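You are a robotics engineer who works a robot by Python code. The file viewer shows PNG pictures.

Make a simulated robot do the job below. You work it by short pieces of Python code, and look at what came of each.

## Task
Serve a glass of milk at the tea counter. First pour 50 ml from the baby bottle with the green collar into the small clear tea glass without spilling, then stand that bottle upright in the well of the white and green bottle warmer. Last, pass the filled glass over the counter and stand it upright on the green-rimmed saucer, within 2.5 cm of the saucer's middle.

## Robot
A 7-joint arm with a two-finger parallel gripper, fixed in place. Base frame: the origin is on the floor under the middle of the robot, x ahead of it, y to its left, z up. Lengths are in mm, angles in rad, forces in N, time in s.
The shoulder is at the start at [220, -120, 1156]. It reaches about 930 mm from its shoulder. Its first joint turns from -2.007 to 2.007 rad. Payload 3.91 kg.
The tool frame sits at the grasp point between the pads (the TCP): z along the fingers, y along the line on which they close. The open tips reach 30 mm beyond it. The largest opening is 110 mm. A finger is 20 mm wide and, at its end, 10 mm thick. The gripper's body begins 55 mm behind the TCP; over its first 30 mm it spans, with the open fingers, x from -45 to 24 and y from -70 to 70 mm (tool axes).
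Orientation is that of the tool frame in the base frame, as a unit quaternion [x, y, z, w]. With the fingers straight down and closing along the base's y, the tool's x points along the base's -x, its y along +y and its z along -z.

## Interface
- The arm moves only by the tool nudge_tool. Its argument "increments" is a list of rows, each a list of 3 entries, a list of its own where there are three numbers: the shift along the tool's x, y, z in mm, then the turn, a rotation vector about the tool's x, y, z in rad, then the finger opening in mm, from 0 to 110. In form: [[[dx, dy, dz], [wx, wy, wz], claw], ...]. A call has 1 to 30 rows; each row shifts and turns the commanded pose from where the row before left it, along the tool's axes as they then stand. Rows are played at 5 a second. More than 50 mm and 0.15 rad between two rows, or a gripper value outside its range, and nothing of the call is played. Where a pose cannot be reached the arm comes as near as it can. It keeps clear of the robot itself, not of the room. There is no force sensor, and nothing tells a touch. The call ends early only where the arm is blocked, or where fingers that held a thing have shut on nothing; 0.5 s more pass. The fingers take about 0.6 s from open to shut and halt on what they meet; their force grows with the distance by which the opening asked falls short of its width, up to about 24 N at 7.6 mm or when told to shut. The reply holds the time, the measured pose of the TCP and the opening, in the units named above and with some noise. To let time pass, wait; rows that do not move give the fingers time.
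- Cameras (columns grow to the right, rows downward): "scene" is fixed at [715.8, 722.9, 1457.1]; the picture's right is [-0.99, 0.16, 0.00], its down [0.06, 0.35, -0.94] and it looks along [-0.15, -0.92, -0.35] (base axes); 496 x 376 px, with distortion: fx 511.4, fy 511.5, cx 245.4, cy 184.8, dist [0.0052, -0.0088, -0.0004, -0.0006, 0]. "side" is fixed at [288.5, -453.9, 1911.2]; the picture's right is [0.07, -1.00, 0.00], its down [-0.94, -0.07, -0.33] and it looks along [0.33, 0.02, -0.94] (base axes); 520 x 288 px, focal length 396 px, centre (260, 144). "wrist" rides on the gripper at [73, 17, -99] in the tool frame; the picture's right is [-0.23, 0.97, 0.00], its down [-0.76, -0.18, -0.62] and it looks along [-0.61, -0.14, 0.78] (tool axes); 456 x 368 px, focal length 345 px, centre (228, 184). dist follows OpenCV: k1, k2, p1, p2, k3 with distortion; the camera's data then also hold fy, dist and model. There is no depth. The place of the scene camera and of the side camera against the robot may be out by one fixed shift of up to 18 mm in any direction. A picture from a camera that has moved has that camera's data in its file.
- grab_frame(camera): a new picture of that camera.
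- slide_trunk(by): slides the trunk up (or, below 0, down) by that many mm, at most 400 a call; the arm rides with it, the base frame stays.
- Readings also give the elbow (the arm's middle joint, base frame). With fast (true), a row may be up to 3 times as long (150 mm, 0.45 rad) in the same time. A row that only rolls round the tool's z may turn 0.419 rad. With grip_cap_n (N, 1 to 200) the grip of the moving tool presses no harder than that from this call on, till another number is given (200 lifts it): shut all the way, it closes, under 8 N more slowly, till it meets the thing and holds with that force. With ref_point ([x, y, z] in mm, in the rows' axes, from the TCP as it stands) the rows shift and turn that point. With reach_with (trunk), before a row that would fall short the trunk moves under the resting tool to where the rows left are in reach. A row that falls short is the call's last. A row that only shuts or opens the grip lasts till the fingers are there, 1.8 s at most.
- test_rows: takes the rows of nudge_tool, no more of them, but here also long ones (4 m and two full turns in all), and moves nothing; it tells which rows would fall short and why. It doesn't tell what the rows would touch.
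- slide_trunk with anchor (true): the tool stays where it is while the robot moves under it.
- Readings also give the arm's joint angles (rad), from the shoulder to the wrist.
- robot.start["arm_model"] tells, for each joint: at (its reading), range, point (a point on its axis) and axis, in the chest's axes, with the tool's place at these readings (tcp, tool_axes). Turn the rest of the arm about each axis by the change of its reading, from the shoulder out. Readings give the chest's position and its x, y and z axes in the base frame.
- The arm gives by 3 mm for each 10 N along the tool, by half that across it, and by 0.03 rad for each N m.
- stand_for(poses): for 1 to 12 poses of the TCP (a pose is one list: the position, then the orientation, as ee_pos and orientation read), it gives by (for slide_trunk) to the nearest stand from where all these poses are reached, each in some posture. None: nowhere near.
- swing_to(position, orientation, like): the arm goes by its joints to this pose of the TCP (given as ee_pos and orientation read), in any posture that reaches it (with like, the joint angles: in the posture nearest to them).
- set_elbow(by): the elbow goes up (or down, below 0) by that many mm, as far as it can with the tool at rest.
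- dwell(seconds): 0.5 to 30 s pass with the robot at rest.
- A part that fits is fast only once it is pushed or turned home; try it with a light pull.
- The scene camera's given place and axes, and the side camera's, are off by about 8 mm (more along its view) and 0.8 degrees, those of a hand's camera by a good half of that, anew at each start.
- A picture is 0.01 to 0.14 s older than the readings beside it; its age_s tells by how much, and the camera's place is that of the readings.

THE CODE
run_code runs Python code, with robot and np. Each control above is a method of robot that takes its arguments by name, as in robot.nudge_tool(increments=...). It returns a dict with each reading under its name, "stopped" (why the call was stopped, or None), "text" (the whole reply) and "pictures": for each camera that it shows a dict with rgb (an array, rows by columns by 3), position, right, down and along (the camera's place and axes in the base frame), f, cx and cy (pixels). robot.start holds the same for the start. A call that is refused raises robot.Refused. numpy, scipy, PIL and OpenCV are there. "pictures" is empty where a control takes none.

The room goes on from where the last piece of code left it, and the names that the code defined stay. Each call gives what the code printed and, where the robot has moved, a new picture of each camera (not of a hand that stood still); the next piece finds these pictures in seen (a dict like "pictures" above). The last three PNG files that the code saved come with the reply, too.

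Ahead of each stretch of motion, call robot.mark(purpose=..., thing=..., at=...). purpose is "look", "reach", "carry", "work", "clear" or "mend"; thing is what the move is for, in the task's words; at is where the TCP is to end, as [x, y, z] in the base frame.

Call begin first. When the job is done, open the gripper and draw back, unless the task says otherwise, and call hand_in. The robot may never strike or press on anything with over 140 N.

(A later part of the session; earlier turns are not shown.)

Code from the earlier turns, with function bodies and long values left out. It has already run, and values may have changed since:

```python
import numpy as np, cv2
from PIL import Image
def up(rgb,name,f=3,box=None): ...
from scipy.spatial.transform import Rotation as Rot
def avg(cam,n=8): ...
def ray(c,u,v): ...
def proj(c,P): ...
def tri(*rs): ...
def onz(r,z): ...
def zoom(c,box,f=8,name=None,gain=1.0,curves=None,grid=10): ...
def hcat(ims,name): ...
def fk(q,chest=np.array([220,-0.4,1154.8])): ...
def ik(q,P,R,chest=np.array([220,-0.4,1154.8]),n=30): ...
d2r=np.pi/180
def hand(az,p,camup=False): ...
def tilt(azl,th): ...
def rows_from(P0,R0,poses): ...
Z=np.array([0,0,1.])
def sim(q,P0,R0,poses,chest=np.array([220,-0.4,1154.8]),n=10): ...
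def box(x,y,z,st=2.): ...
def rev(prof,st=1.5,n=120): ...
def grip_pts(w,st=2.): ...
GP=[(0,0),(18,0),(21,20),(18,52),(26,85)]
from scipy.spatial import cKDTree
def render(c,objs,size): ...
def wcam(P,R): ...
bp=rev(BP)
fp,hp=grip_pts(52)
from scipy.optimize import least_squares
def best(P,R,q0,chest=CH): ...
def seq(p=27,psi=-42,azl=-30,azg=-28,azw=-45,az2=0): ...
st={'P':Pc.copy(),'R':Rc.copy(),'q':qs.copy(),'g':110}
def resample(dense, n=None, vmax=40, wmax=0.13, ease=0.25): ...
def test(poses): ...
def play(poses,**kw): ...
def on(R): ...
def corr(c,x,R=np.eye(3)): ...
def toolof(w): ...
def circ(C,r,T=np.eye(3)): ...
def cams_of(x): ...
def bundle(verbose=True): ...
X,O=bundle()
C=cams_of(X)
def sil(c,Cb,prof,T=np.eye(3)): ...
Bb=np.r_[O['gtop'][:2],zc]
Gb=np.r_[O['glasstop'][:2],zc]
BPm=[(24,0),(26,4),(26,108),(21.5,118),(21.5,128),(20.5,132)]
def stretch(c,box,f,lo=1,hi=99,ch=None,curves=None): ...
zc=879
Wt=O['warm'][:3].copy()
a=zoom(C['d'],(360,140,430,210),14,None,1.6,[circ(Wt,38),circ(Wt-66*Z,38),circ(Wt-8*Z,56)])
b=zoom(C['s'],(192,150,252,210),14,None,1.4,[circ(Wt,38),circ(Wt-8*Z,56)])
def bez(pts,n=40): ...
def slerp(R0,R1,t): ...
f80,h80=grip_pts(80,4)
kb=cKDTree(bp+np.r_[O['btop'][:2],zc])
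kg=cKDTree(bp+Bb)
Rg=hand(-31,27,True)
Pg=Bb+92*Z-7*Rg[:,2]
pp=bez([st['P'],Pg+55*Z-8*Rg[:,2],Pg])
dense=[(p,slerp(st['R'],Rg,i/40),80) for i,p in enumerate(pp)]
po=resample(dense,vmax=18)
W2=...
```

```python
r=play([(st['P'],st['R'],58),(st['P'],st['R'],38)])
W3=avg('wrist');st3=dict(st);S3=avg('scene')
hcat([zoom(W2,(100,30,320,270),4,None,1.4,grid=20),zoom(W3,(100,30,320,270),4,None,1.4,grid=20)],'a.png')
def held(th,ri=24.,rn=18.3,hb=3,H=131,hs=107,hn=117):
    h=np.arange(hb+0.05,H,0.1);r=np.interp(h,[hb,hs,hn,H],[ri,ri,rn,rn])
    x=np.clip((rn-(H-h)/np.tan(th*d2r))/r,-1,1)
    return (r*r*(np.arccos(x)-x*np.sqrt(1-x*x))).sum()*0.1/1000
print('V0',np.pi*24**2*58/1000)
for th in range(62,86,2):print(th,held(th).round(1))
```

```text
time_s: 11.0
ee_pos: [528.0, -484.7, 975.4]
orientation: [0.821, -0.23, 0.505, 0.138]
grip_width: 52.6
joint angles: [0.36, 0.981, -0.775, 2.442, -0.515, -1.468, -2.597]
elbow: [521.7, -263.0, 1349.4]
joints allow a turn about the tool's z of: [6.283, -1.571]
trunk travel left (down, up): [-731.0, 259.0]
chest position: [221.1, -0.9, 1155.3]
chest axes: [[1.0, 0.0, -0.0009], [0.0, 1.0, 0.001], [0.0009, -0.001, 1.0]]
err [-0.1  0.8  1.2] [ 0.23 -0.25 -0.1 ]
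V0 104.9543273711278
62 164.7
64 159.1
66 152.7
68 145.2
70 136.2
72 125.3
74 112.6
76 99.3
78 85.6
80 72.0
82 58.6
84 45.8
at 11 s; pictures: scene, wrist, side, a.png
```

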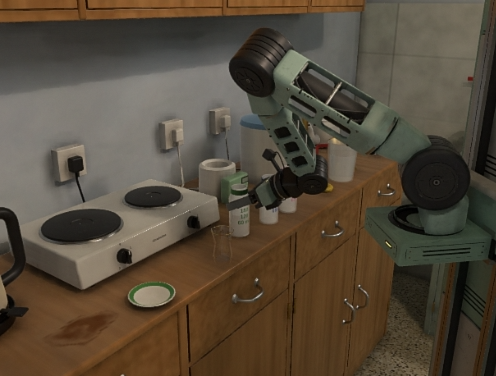

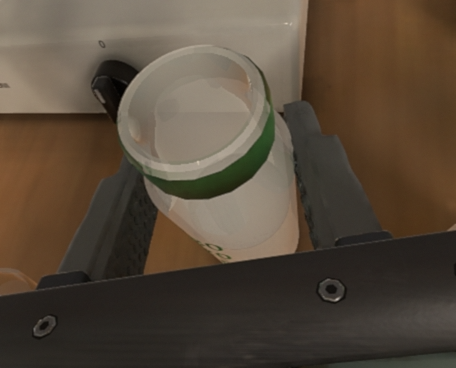

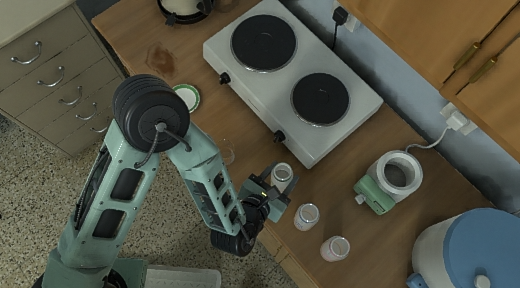

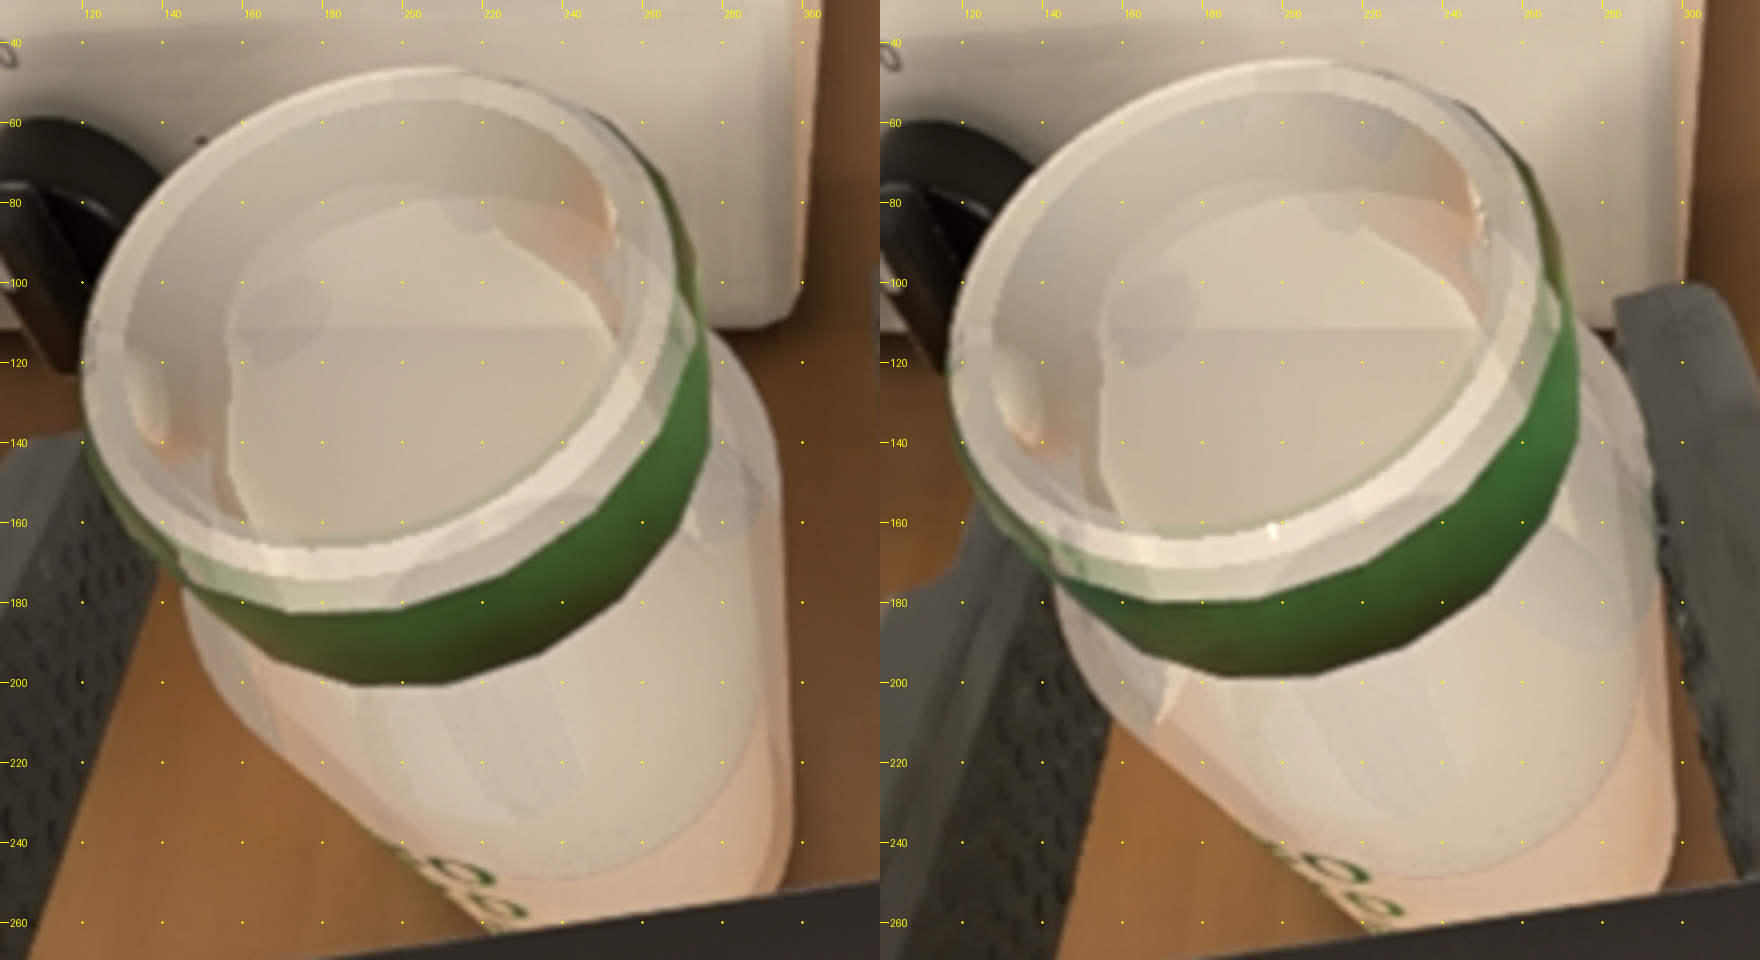

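```python
wt=corr(wcam(np.zeros(3),np.eye(3)),X[12:18])
upT=st3['Rm'].T@Z; Tb0=st3['Rm'].T
def fitmouth(bb):
    def f(x):
        uv=proj(wt,circ(x[:3],x[3],Tb0));return np.r_[np.r_[uv.min(0),uv.max(0)]-bb,(x[3]-20.6)*5]
    r=least_squares(f,[35,0,-10,20.5]);return r.x,r.fun.round(1)
m,e=fitmouth([117.5,44.5,263.5,172]);print(m,e,st3['Pm']+st3['Rm']@m[:3],upT)
Mt=m[:3].copy()
Rg0=hand(-31,27,True);upT=Rg0.T@Z
psi=-42;azl=-20;el=np.array([np.cos(azl*d2r),np.sin(azl*d2r),0])
elT=hand(0,27,True).T@np.array([np.cos(psi*d2r),np.sin(psi*d2r),0]);lipT=Mt+19*elT
def Rpour(th,az=None):
    az=azl if az is None else az
    return tilt(az,th)@hand(az-psi,27,True)
BP=[(0,0),(26.4,0),(26.4,107),(21.7,117),(21.7,128),(20.6,131),(17.5,131)]
bT=(rev(BP)-131*Z)@Rg0+Mt
Gt=O['glasstop'][:3].copy();gp=rev(GP)+Gb;kd=cKDTree(gp)
f52,h52=grip_pts(52.6,4)
lip0=st['P']+st['R']@lipT
lip1=Gt+27*Z-8*el
pp=bez([lip0,lip0+75*Z,np.r_[545,-370,1075],lip1+25*Z-22*el,lip1],100)
dense=[]
for i,l in enumerate(pp):
    t=i/100;th=68*np.clip((t-0.12)/0.88,0,1)**1.25;u=np.clip((t-0.06)/0.6,0,1);az=(-31+psi)+(azl+31-psi)*(u*u*(3-2*u))
    R=Rpour(th,az);dense.append((l-R@lipT,R,38))
q=st['q'];ims=[]
for i in range(0,101,5):
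    P,R,_=dense[i];q,e=ik(q,P,R)
    print(i,P.round(),round(np.degrees(np.arccos((R@upT)[2].clip(-1,1)))),q.round(2),'glass',[round(kd.query(x@R.T+P)[0].min()) for x in(bT,f52,h52)],'blue',round(kb.query(h52@R.T+P)[0].min()),'low',round((bT@R.T+P)[:,2].min()-zc))
    if i in(45,55,65,75,85,100):
        ims.append(Image.fromarray(render(wcam(P,R),[(bT@R.T+P,(230,230,230)),(fp@R.T+P,(90,120,120)),(hp@R.T+P,(60,60,60)),(gp,(200,150,0))],(456,368))).resize((300,242)))
hcat(ims,'a.png')
```

```text
[34.5031164  -1.61894287 -8.40223132 20.59999999] [-0.3  0.3  0.3 -0.3 -0. ] [ 535.68467642 -487.67501591 1009.9800309 ] [ 0.89178929 -0.00569824 -0.45241506]
0 [ 528. -486.  974.] 0 [ 0.36  0.99 -0.78  2.43 -0.52 -1.46 -2.6 ] glass [108, 90, 75] blue 11 low -1
5 [ 528. -484.  988.] 0 [ 0.34  0.94 -0.8   2.45 -0.54 -1.44 -2.59] glass [107, 90, 77] blue 16 low 12
10 [ 528. -478.  999.] 0 [ 0.33  0.91 -0.82  2.47 -0.57 -1.43 -2.59] glass [102, 88, 78] blue 23 low 24
15 [ 527. -470. 1009.] 1 [ 0.32  0.87 -0.85  2.48 -0.65 -1.42 -2.59] glass [94, 85, 83] blue 29 low 33
20 [ 526. -460. 1017.] 3 [ 0.32  0.84 -0.88  2.48 -0.78 -1.42 -2.57] glass [83, 82, 93] blue 35 low 40
25 [ 524. -448. 1023.] 6 [ 0.33  0.8  -0.91  2.47 -0.93 -1.42 -2.55] glass [71, 73, 106] blue 41 low 45
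30 [ 522. -436. 1027.] 9 [ 0.34  0.78 -0.94  2.44 -1.09 -1.42 -2.53] glass [61, 67, 120] blue 46 low 48
35 [ 520. -423. 1030.] 13 [ 0.35  0.77 -0.96  2.41 -1.25 -1.42 -2.5 ] glass [53, 64, 133] blue 51 low 50
40 [ 519. -411. 1032.] 16 [ 0.34  0.76 -0.97  2.37 -1.39 -1.43 -2.47] glass [48, 63, 144] blue 55 low 51
45 [ 518. -399. 1032.] 20 [ 0.33  0.76 -0.98  2.32 -1.52 -1.44 -2.43] glass [46, 65, 149] blue 59 low 52
50 [ 517. -388. 1031.] 24 [ 0.32  0.76 -0.99  2.28 -1.63 -1.45 -2.4 ] glass [45, 65, 149] blue 63 low 51
55 [ 518. -378. 1029.] 28 [ 0.29  0.77 -0.99  2.25 -1.72 -1.45 -2.35] glass [45, 60, 144] blue 66 low 50
60 [ 519. -368. 1027.] 32 [ 0.26  0.78 -1.    2.22 -1.79 -1.45 -2.3 ] glass [43, 51, 136] blue 71 low 49
65 [ 521. -358. 1024.] 36 [ 0.22  0.79 -1.01  2.21 -1.84 -1.44 -2.23] glass [41, 41, 126] blue 77 low 48
70 [ 523. -348. 1020.] 40 [ 0.18  0.8  -1.01  2.2  -1.88 -1.44 -2.15] glass [38, 33, 115] blue 84 low 47
75 [ 526. -341. 1016.] 45 [ 0.15  0.81 -1.02  2.18 -1.91 -1.44 -2.07] glass [34, 25, 105] blue 89 low 47
80 [ 530. -335. 1012.] 49 [ 0.12  0.84 -1.02  2.15 -1.94 -1.44 -1.99] glass [30, 19, 95] blue 93 low 47
85 [ 533. -330. 1009.] 54 [ 0.1   0.86 -1.02  2.12 -1.98 -1.46 -1.9 ] glass [25, 16, 86] blue 96 low 47
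90 [ 537. -328. 1005.] 58 [ 0.09  0.89 -1.02  2.08 -2.02 -1.49 -1.82] glass [20, 14, 78] blue 98 low 49
95 [ 542. -327. 1002.] 63 [ 0.08  0.92 -1.01  2.03 -2.05 -1.52 -1.73] glass [16, 14, 71] blue 100 low 52
100 [ 547. -328. 1000.] 68 [ 0.08  0.96 -1.01  1.97 -2.09 -1.57 -1.65] glass [11, 12, 66] blue 101 low 56
at 11 s; pictures: a.png
```

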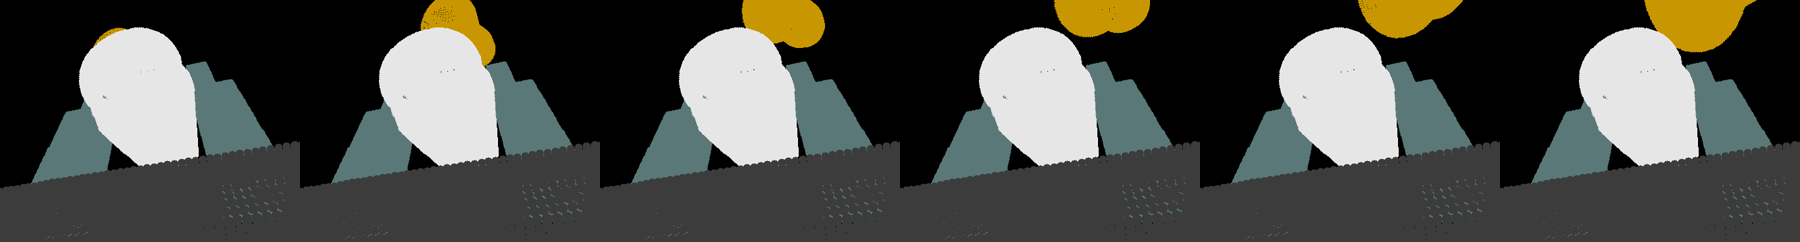

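```python
po=resample(dense[:67],vmax=16,wmax=0.085)
if 'every row' in test(po):
    robot.mark(purpose='carry',thing='baby bottle with the green collar, to the tea glass',at=dense[-1][0].round().tolist())
    r=play(po)
    S4=avg('scene',24);D4=avg('side');W4=avg('wrist',16);st4=dict(st)
    c=corr(W4,X[12:18],st['Rm'])
    zoom(c,(100,0,380,270),5,'a.png',1.4,sil(0,Gb,[(25.7,85)])+[circ(Mt,20.6,Tb0)@st['Rm'].T+st['Pm']],grid=20)
    hcat([zoom(S4,(195,140,305,275),8,None,1.6),stretch(S4,(205,220,238,268),20,1,97)],'b.png')
```

```text
21 rows, max 13.7 0.083
every row is in reach
time_s: 15.5
ee_pos: [520.9, -354.7, 1024.7]
orientation: [0.936, 0.069, 0.254, -0.235]
grip_width: 52.6
joint angles: [0.213, 0.77, -0.998, 2.213, -1.861, -1.422, -2.211]
elbow: [486.5, -210.3, 1417.6]
joints allow a turn about the tool's z of: [5.236, -0.873]
trunk travel left (down, up): [-731.0, 259.0]
chest position: [221.2, -0.8, 1155.3]
chest axes: [[1.0, 0.0, -0.0009], [0.0, 1.0, 0.0009], [0.0009, -0.0009, 1.0]]
err [-0.4  1.2  1.8] [0.13 0.13 0.06]
at 16 s; pictures: scene, wrist, side, a.png, b.png
```

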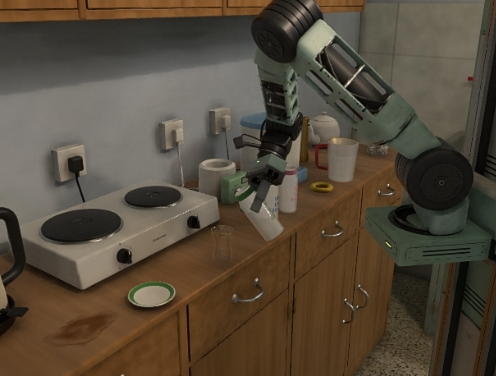

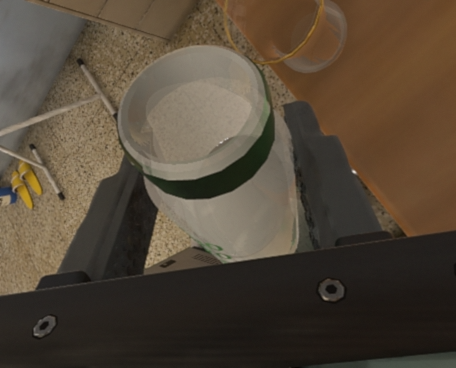

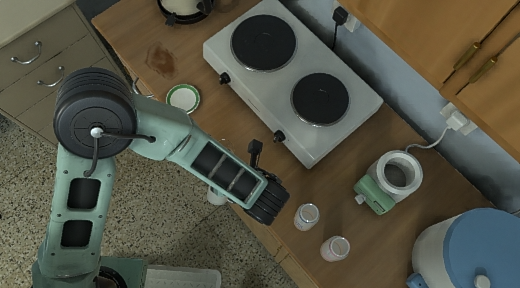

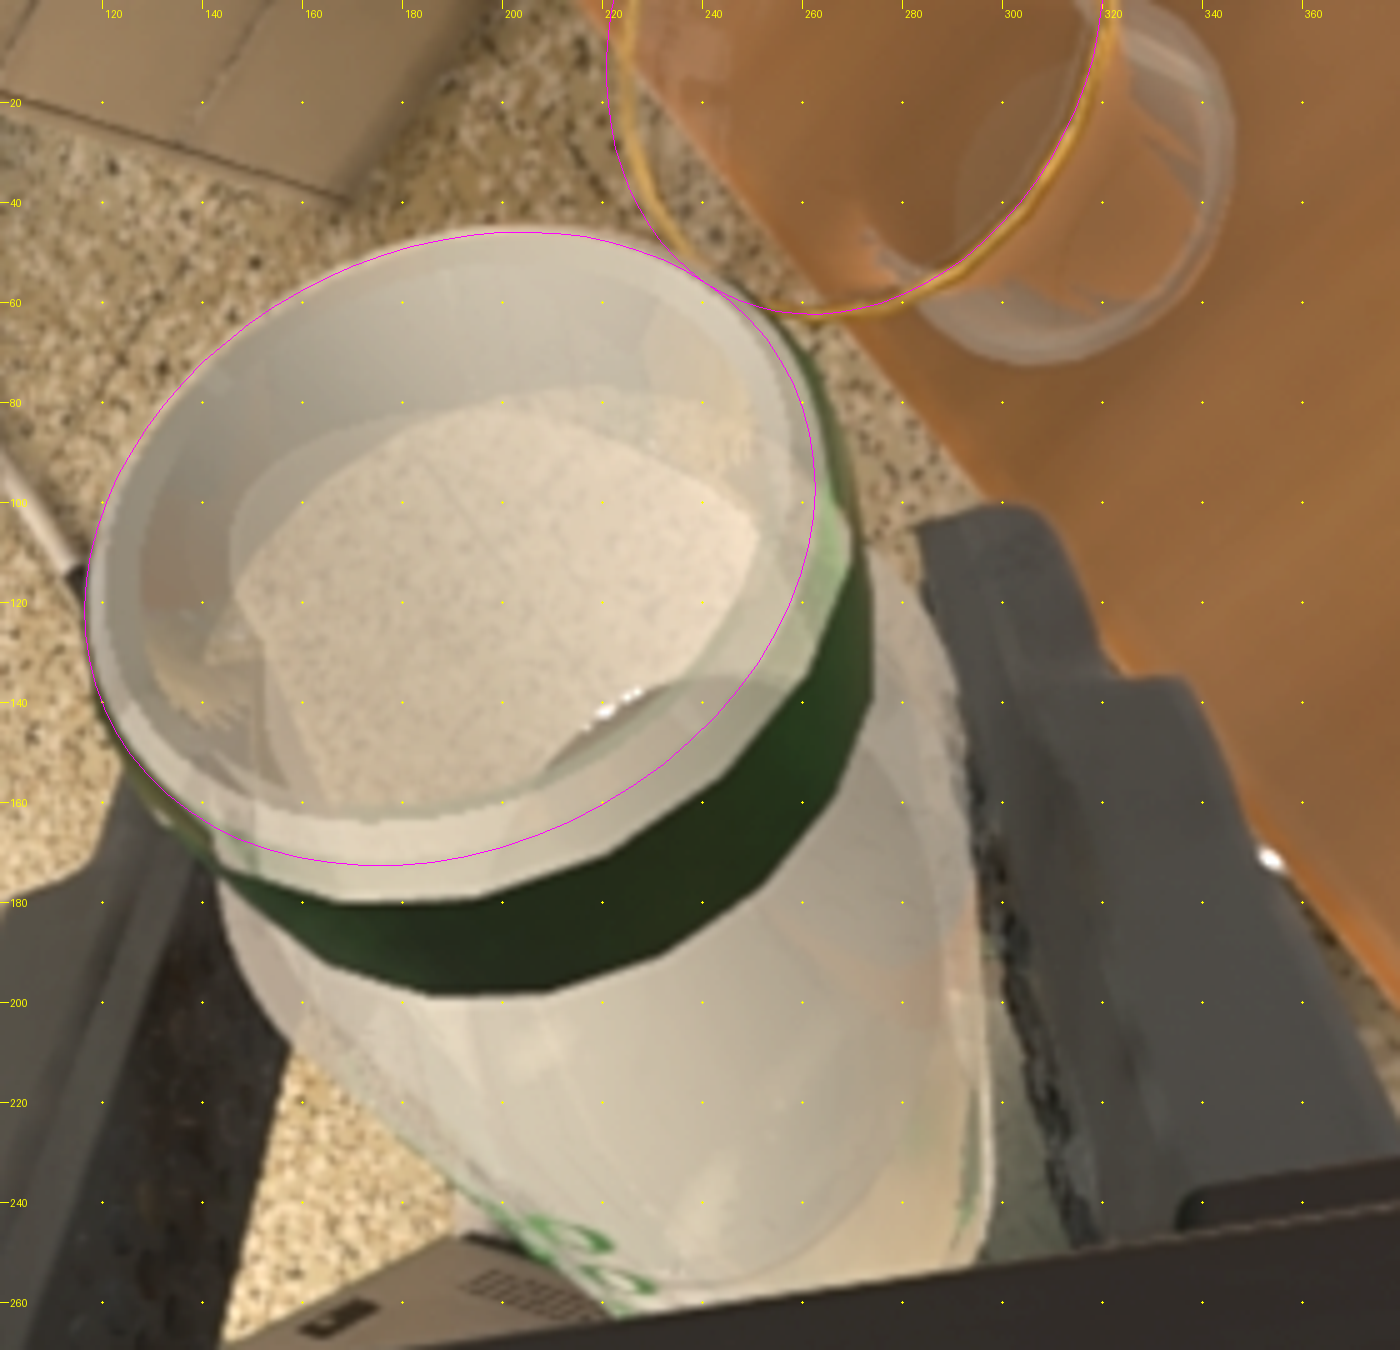

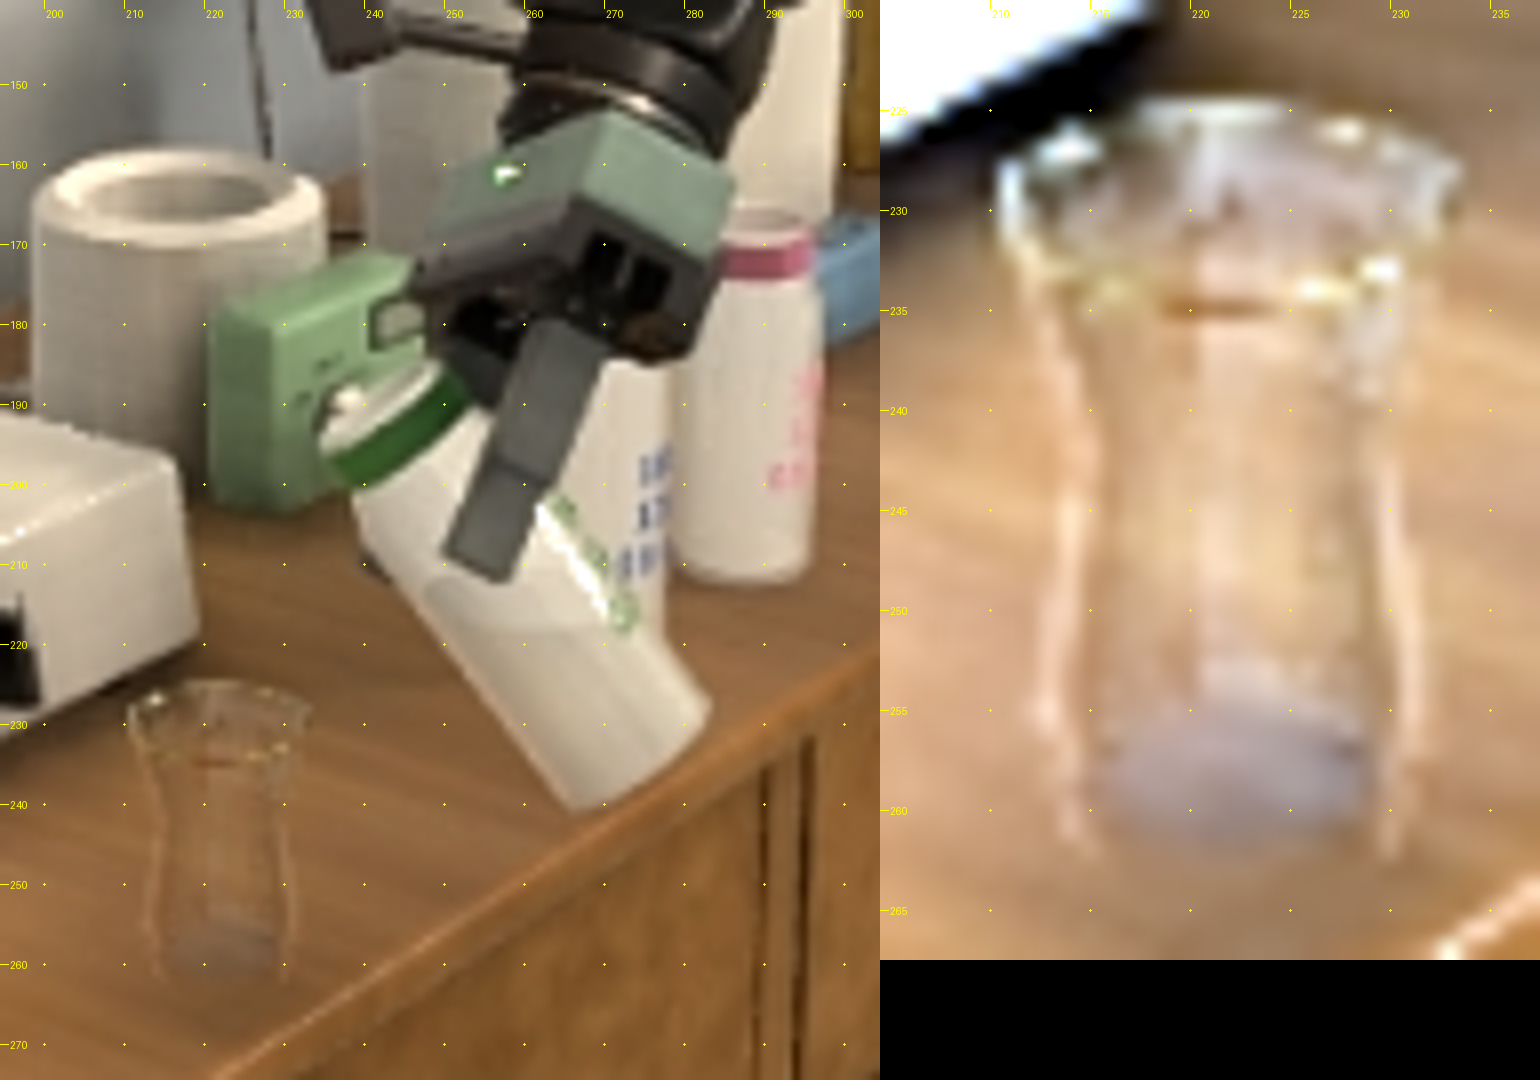

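```python
def cdist(c,Cc,r,pts,T=np.eye(3)):
    a=np.linspace(0,2*np.pi,2000);uv=proj(c,np.array(Cc)+np.stack([r*np.cos(a),r*np.sin(a),0*a],1)@T.T).astype(np.float32)
    return np.array([cv2.pointPolygonTest(uv,(float(u),float(v)),True) for u,v in pts])
c4=corr(W4,X[12:18],st4['Rm'])
rim=[(225.5,2),(225,20),(229.5,40),(237,51),(255,61.5),(266,62.5),(280,60),(293,53),(306,40),(316,22),(322,3)]
def f(x):
    us=proj(C['s'],circ(x[:3],x[3]));ud=proj(C['d'],circ(x[:3],x[3]))
    return np.r_[cdist(c4,x[:3],x[3],rim),((us.min(0)+us.max(0))/2-[221.9,229.5])*3,((ud.min(0)+ud.max(0))/2-[223.6,148.2])*2]
rr=least_squares(f,np.r_[Gt,25.3],diff_step=1e-4);print(rr.x,rr.fun.round(1))
Gt=rr.x[:3].copy();dG=Gt-O['glasstop'][:3];Gb=np.r_[Gt[:2],zc]
GP=[(0,0),(19,0),(22.7,20),(18.6,52),(26,Gt[2]-zc+0.5)];gp=rev(GP)+Gb;kd=cKDTree(gp)
d2=[(P+dG*min(1,i/20),R,g) for i,(P,R,g) in enumerate(dense[66:])]
po=resample(d2,vmax=10,wmax=0.05,ease=0.3)
print([[round(kd.query(x@R.T+P)[0].min()) for x in(bT,f52)] for P,R,_ in po])
if np.linalg.norm(dG)<5 and 'every row' in test(po):
    robot.mark(purpose='work',thing='pour 50 ml of milk into the tea glass',at=po[-1][0].round().tolist())
    r=play(po)
    S5=avg('scene',12);W5=avg('wrist',8);st5=dict(st)
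    c=corr(W5,X[12:18],st['Rm']);lip=st['Pm']+st['Rm']@lipT;print('lip-G',lip-Gt)
    zoom(c,(100,0,400,270),5,'a.png',1.4,[circ(Gt,25.3),circ(Mt,20.6,Tb0)@st['Rm'].T+st['Pm'],np.array([lip,np.r_[lip[:2],Gt[2]]])],grid=20)
    zoom(corr(S5,X[:6]),(195,160,305,275),10,'b.png',1.5,[np.array([lip,np.r_[lip[:2],Gt[2]]])])
```

```text
[ 594.43630367 -339.73349242  963.16829109   25.22368151] [ 0.1  0.6 -0.1 -0.2 -0.1  0.1 -0.3 -0.2  0.1  0.6 -0.4  0.1  0.2  0.8
  0.9]
[[40, 38], [39, 36], [38, 34], [36, 30], [34, 26], [32, 22], [29, 19], [26, 16], [23, 15], [20, 14], [17, 14], [15, 14], [13, 13], [11, 12], [11, 12], [10, 12]]
16 rows, max 5.3 0.048
every row is in reach
time_s: 19.0
ee_pos: [545.6, -328.0, 999.5]
orientation: [0.944, -0.016, 0.019, -0.328]
grip_width: 52.6
joint angles: [0.087, 0.941, -0.997, 1.983, -2.096, -1.548, -1.653]
elbow: [537.6, -179.3, 1363.4]
joints allow a turn about the tool's z of: [4.712, -1.92]
trunk travel left (down, up): [-731.0, 259.0]
chest position: [221.3, -0.8, 1155.2]
chest axes: [[1.0, 0.0, -0.001], [0.0, 1.0, 0.0009], [0.001, -0.0009, 1.0]]
err [-0.5  1.2  0. ] [-0.01 -0.25 -0.14]
lip-G [-7.97658682  3.87320466 27.21300656]
at 20 s; pictures: scene, wrist, side, a.png, b.png
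```

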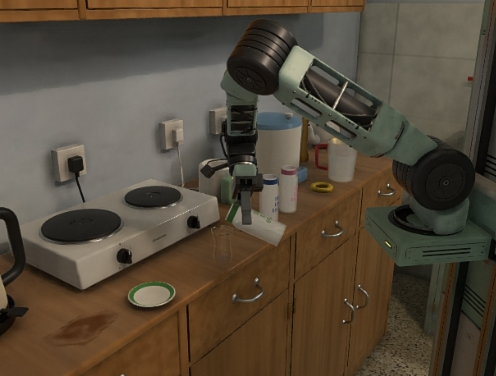

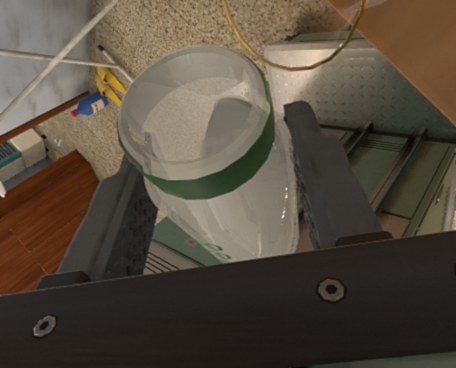

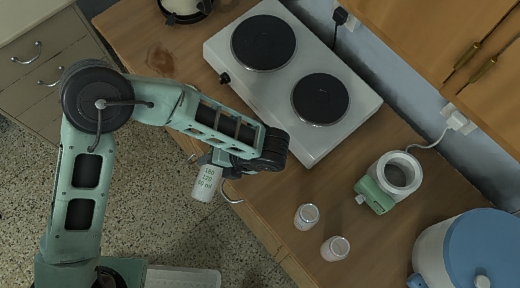

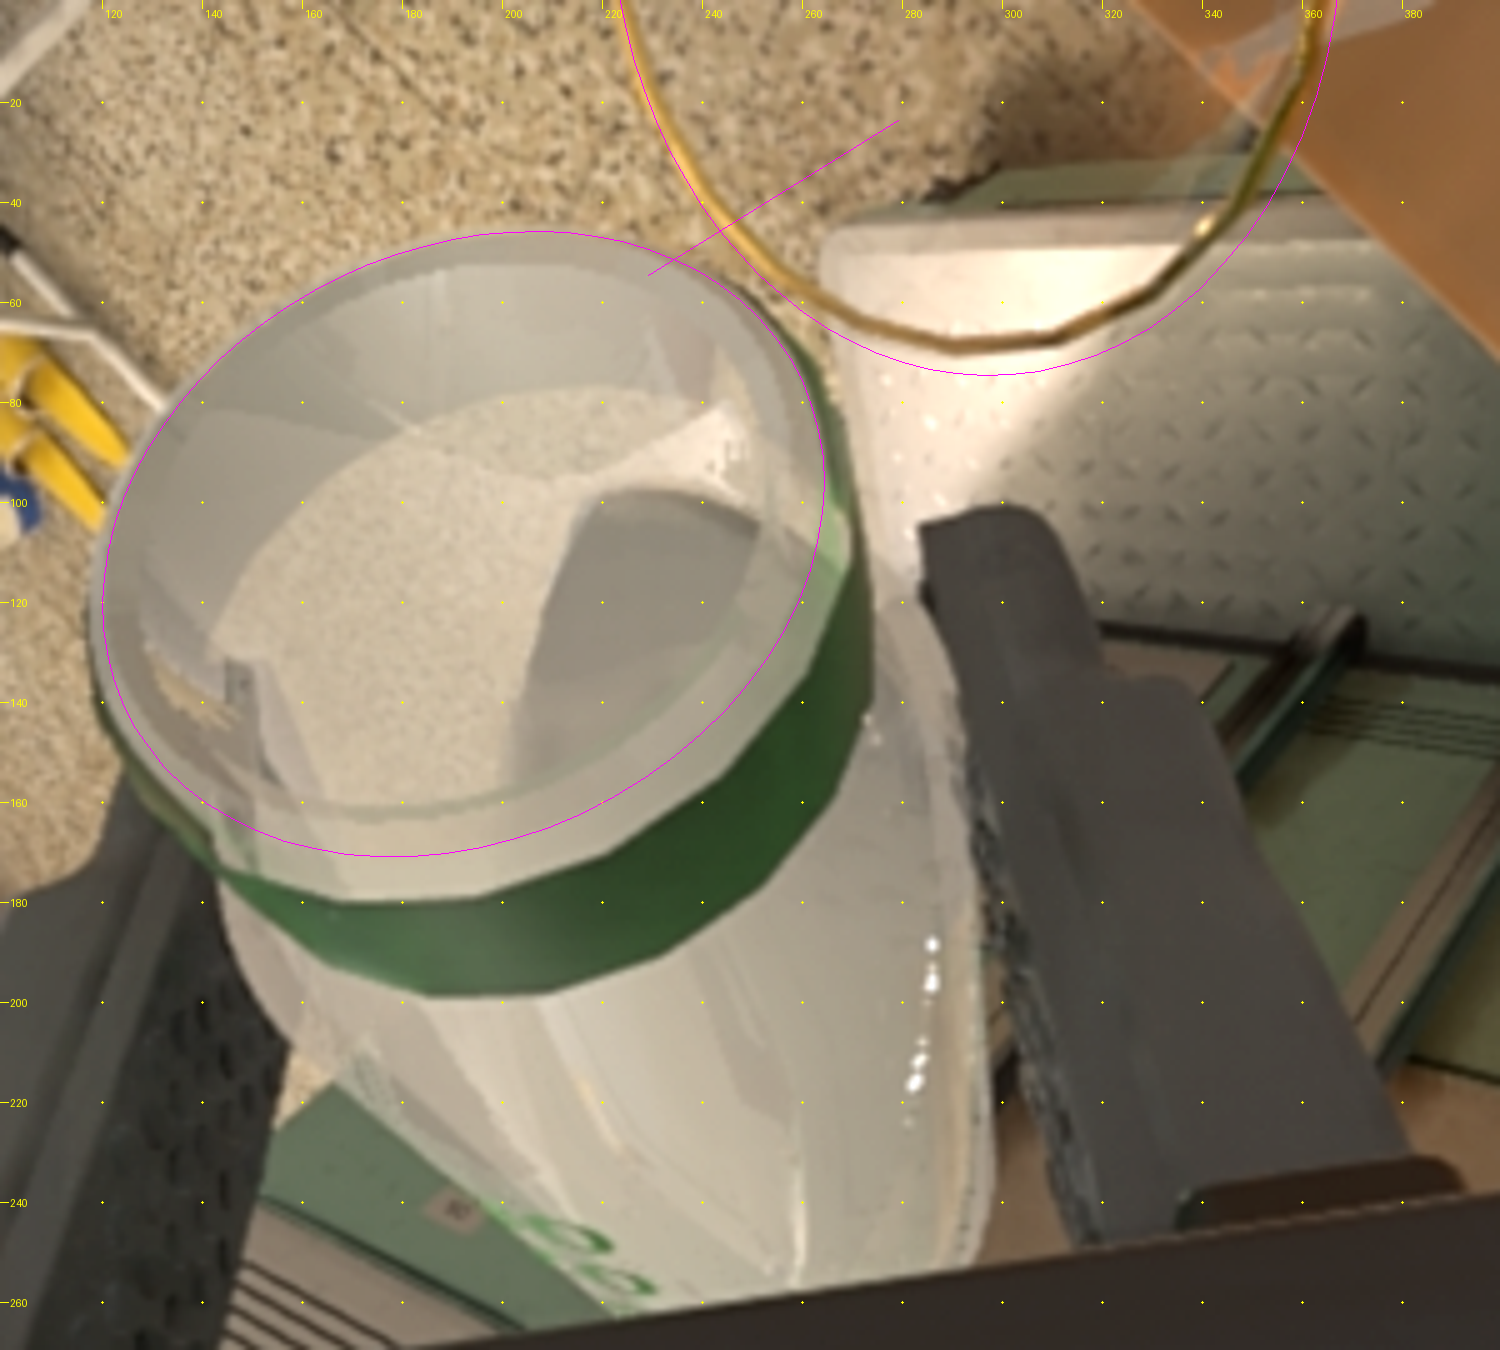

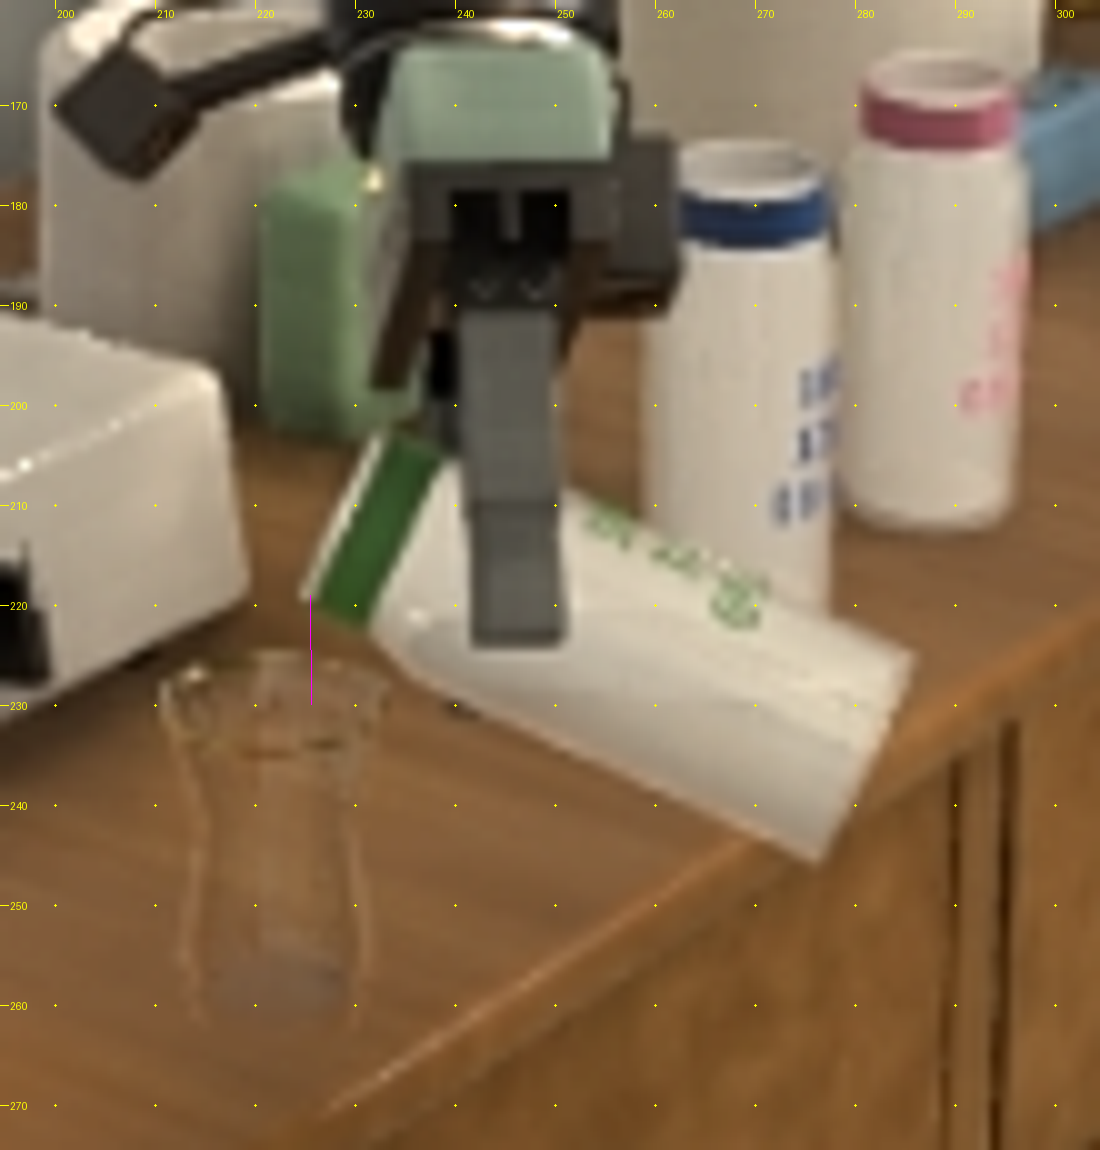

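```python
import time
def ppose(th):
    R=Rpour(th);l=Gt+np.interp(th,[68,75,84],[27,23,19])*Z-np.interp(th,[68,75],[8,5])*el+np.interp(th,[68,74],[0,1])*np.array([0.4,-1,0])
    return (l-R@lipT,R,38)
po=[ppose(t) for t in (68.5,69.5,70.7,72,73.2,74.2,75,75.7,76.3,76.9,77.5,78)]
print([[round(kd.query(x@R.T+P)[0].min()) for x in(bT,f52)] for P,R,_ in po])
def series(n=6,dt=0.3):
    A=[];Bw=[]
    for i in range(n):
        a=robot.grab_frame(camera='scene')['pictures']['scene'];b=robot.grab_frame(camera='wrist')['pictures']['wrist']
        A.append(zoom(a,(203,200,245,270),7,None,1.4));Bw.append(zoom(b,(180,0,330,150),2,None,1.4,grid=0));time.sleep(dt)
    o=Image.new('RGB',(300*n,790))
    for i in range(n):o.paste(A[i],(300*i,0));o.paste(Bw[i],(300*i,490))
    o.save('a.png')
r=play(po);series()
S6=avg('scene',12);zoom(S6,(195,190,295,280),12,'b.png',1.4,grid=5)
```

```text
[[10, 12], [10, 12], [10, 12], [9, 12], [9, 12], [9, 12], [9, 12], [9, 12], [9, 12], [9, 12], [9, 12], [9, 13]]
time_s: 22.2
ee_pos: [551.1, -331.8, 1002.2]
orientation: [0.932, -0.043, -0.06, -0.355]
grip_width: 52.6
joint angles: [0.089, 1.011, -1.004, 1.869, -2.173, -1.663, -1.503]
elbow: [551.5, -183.4, 1339.0]
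joints allow a turn about the tool's z of: [4.712, -2.094]
trunk travel left (down, up): [-731.0, 259.0]
chest position: [221.3, -0.8, 1155.4]
chest axes: [[1.0, 0.0, -0.0011], [0.0, 1.0, 0.0009], [0.0011, -0.0009, 1.0]]
err [-0.3  0.2  1.1] [ 0.13 -0.14 -0.07]
at 23 s; pictures: scene, wrist, side, a.png, b.png
```

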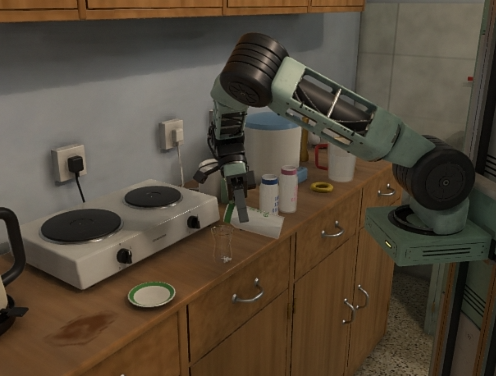

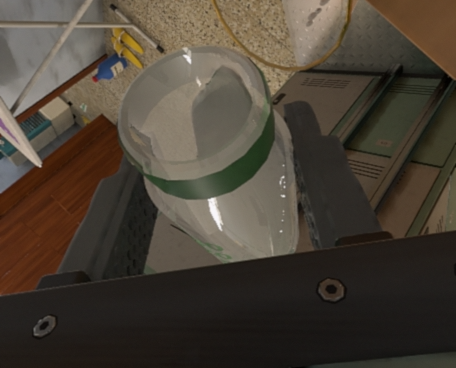

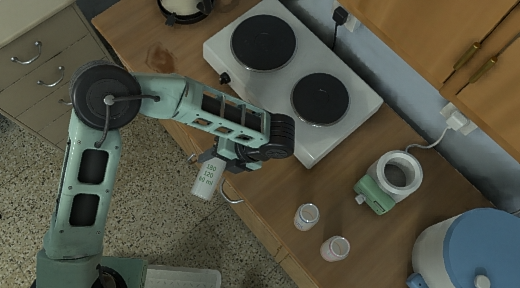

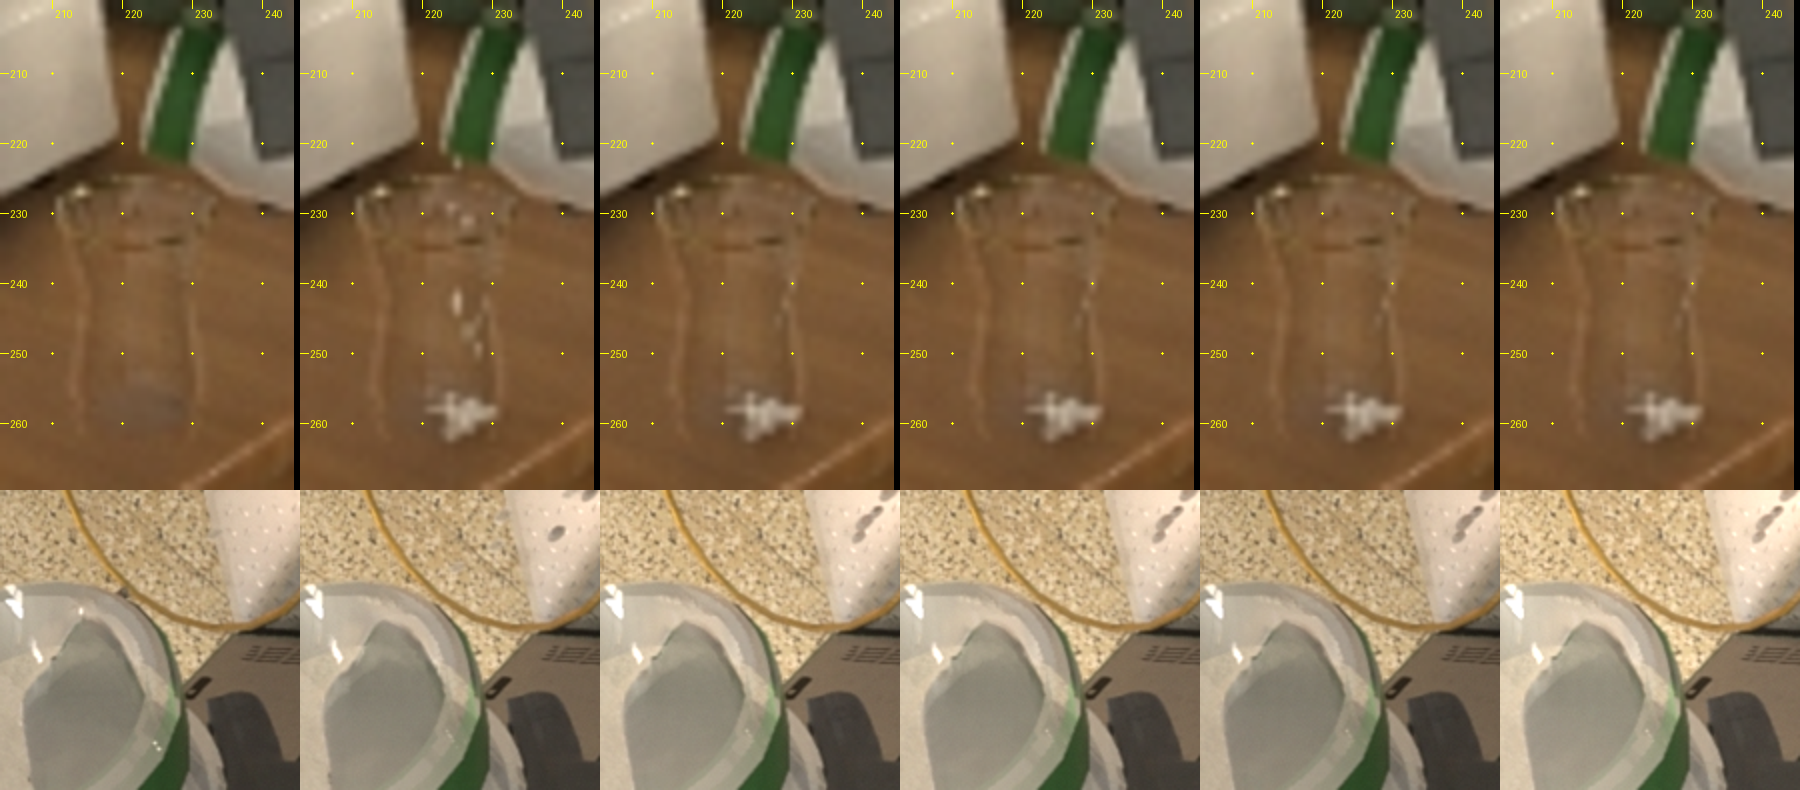

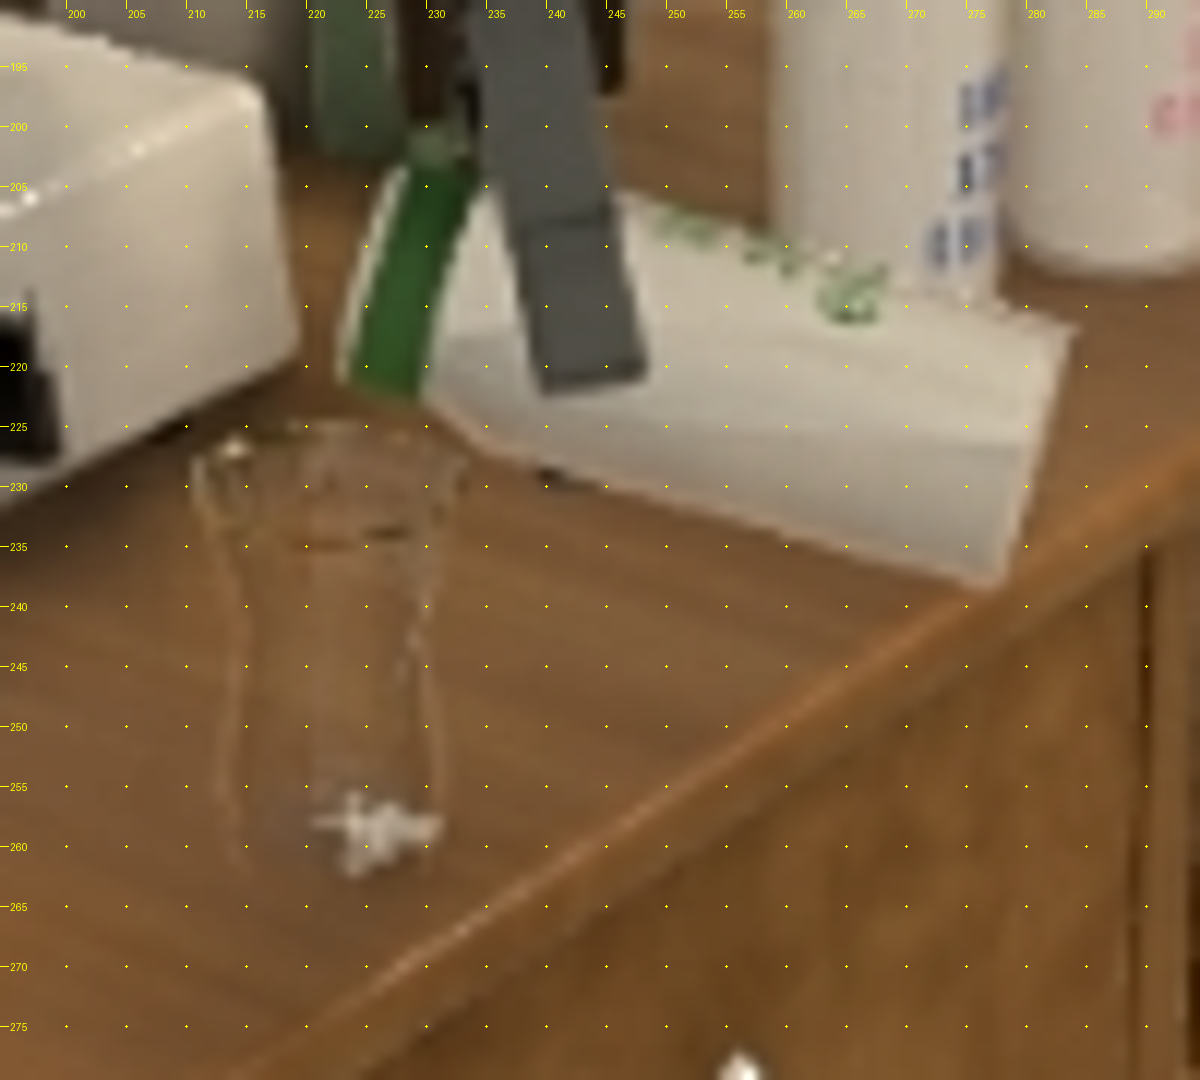

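```python
def ppose(th,fw=1):
    R=Rpour(th);l=Gt+np.interp(th,[68,75,86],[27,23,18.5])*Z-(5-4*fw)*el+np.array([0.4,-1,0])
    return (l-R@lipT,R,38)
po=[ppose(t,f) for t,f in ((78.1,0.4),(78.4,0.8),(78.9,1),(79.5,1),(80.1,1),(80.7,1),(81.2,1),(81.5,1))]
r=play(po);series(6,0.3)
S7=avg('scene',12);zoom(S7,(195,190,295,280),12,'b.png',1.4,grid=5)
```

```text
time_s: 24.9
ee_pos: [556.7, -332.3, 1003.9]
orientation: [0.927, -0.053, -0.087, -0.36]
grip_width: 52.6
joint angles: [0.093, 1.031, -0.998, 1.822, -2.197, -1.702, -1.447]
elbow: [556.7, -180.5, 1333.4]
joints allow a turn about the tool's z of: [4.538, -2.094]
trunk travel left (down, up): [-731.0, 259.0]
chest position: [221.4, -0.8, 1155.4]
chest axes: [[1.0, 0.0, -0.0011], [0.0, 1.0, 0.0009], [0.0011, -0.0009, 1.0]]
err [0.5 1.5 1.8] [-0.27 -0.13 -0.1 ]
at 31 s; pictures: scene, wrist, side, a.png, b.png
```

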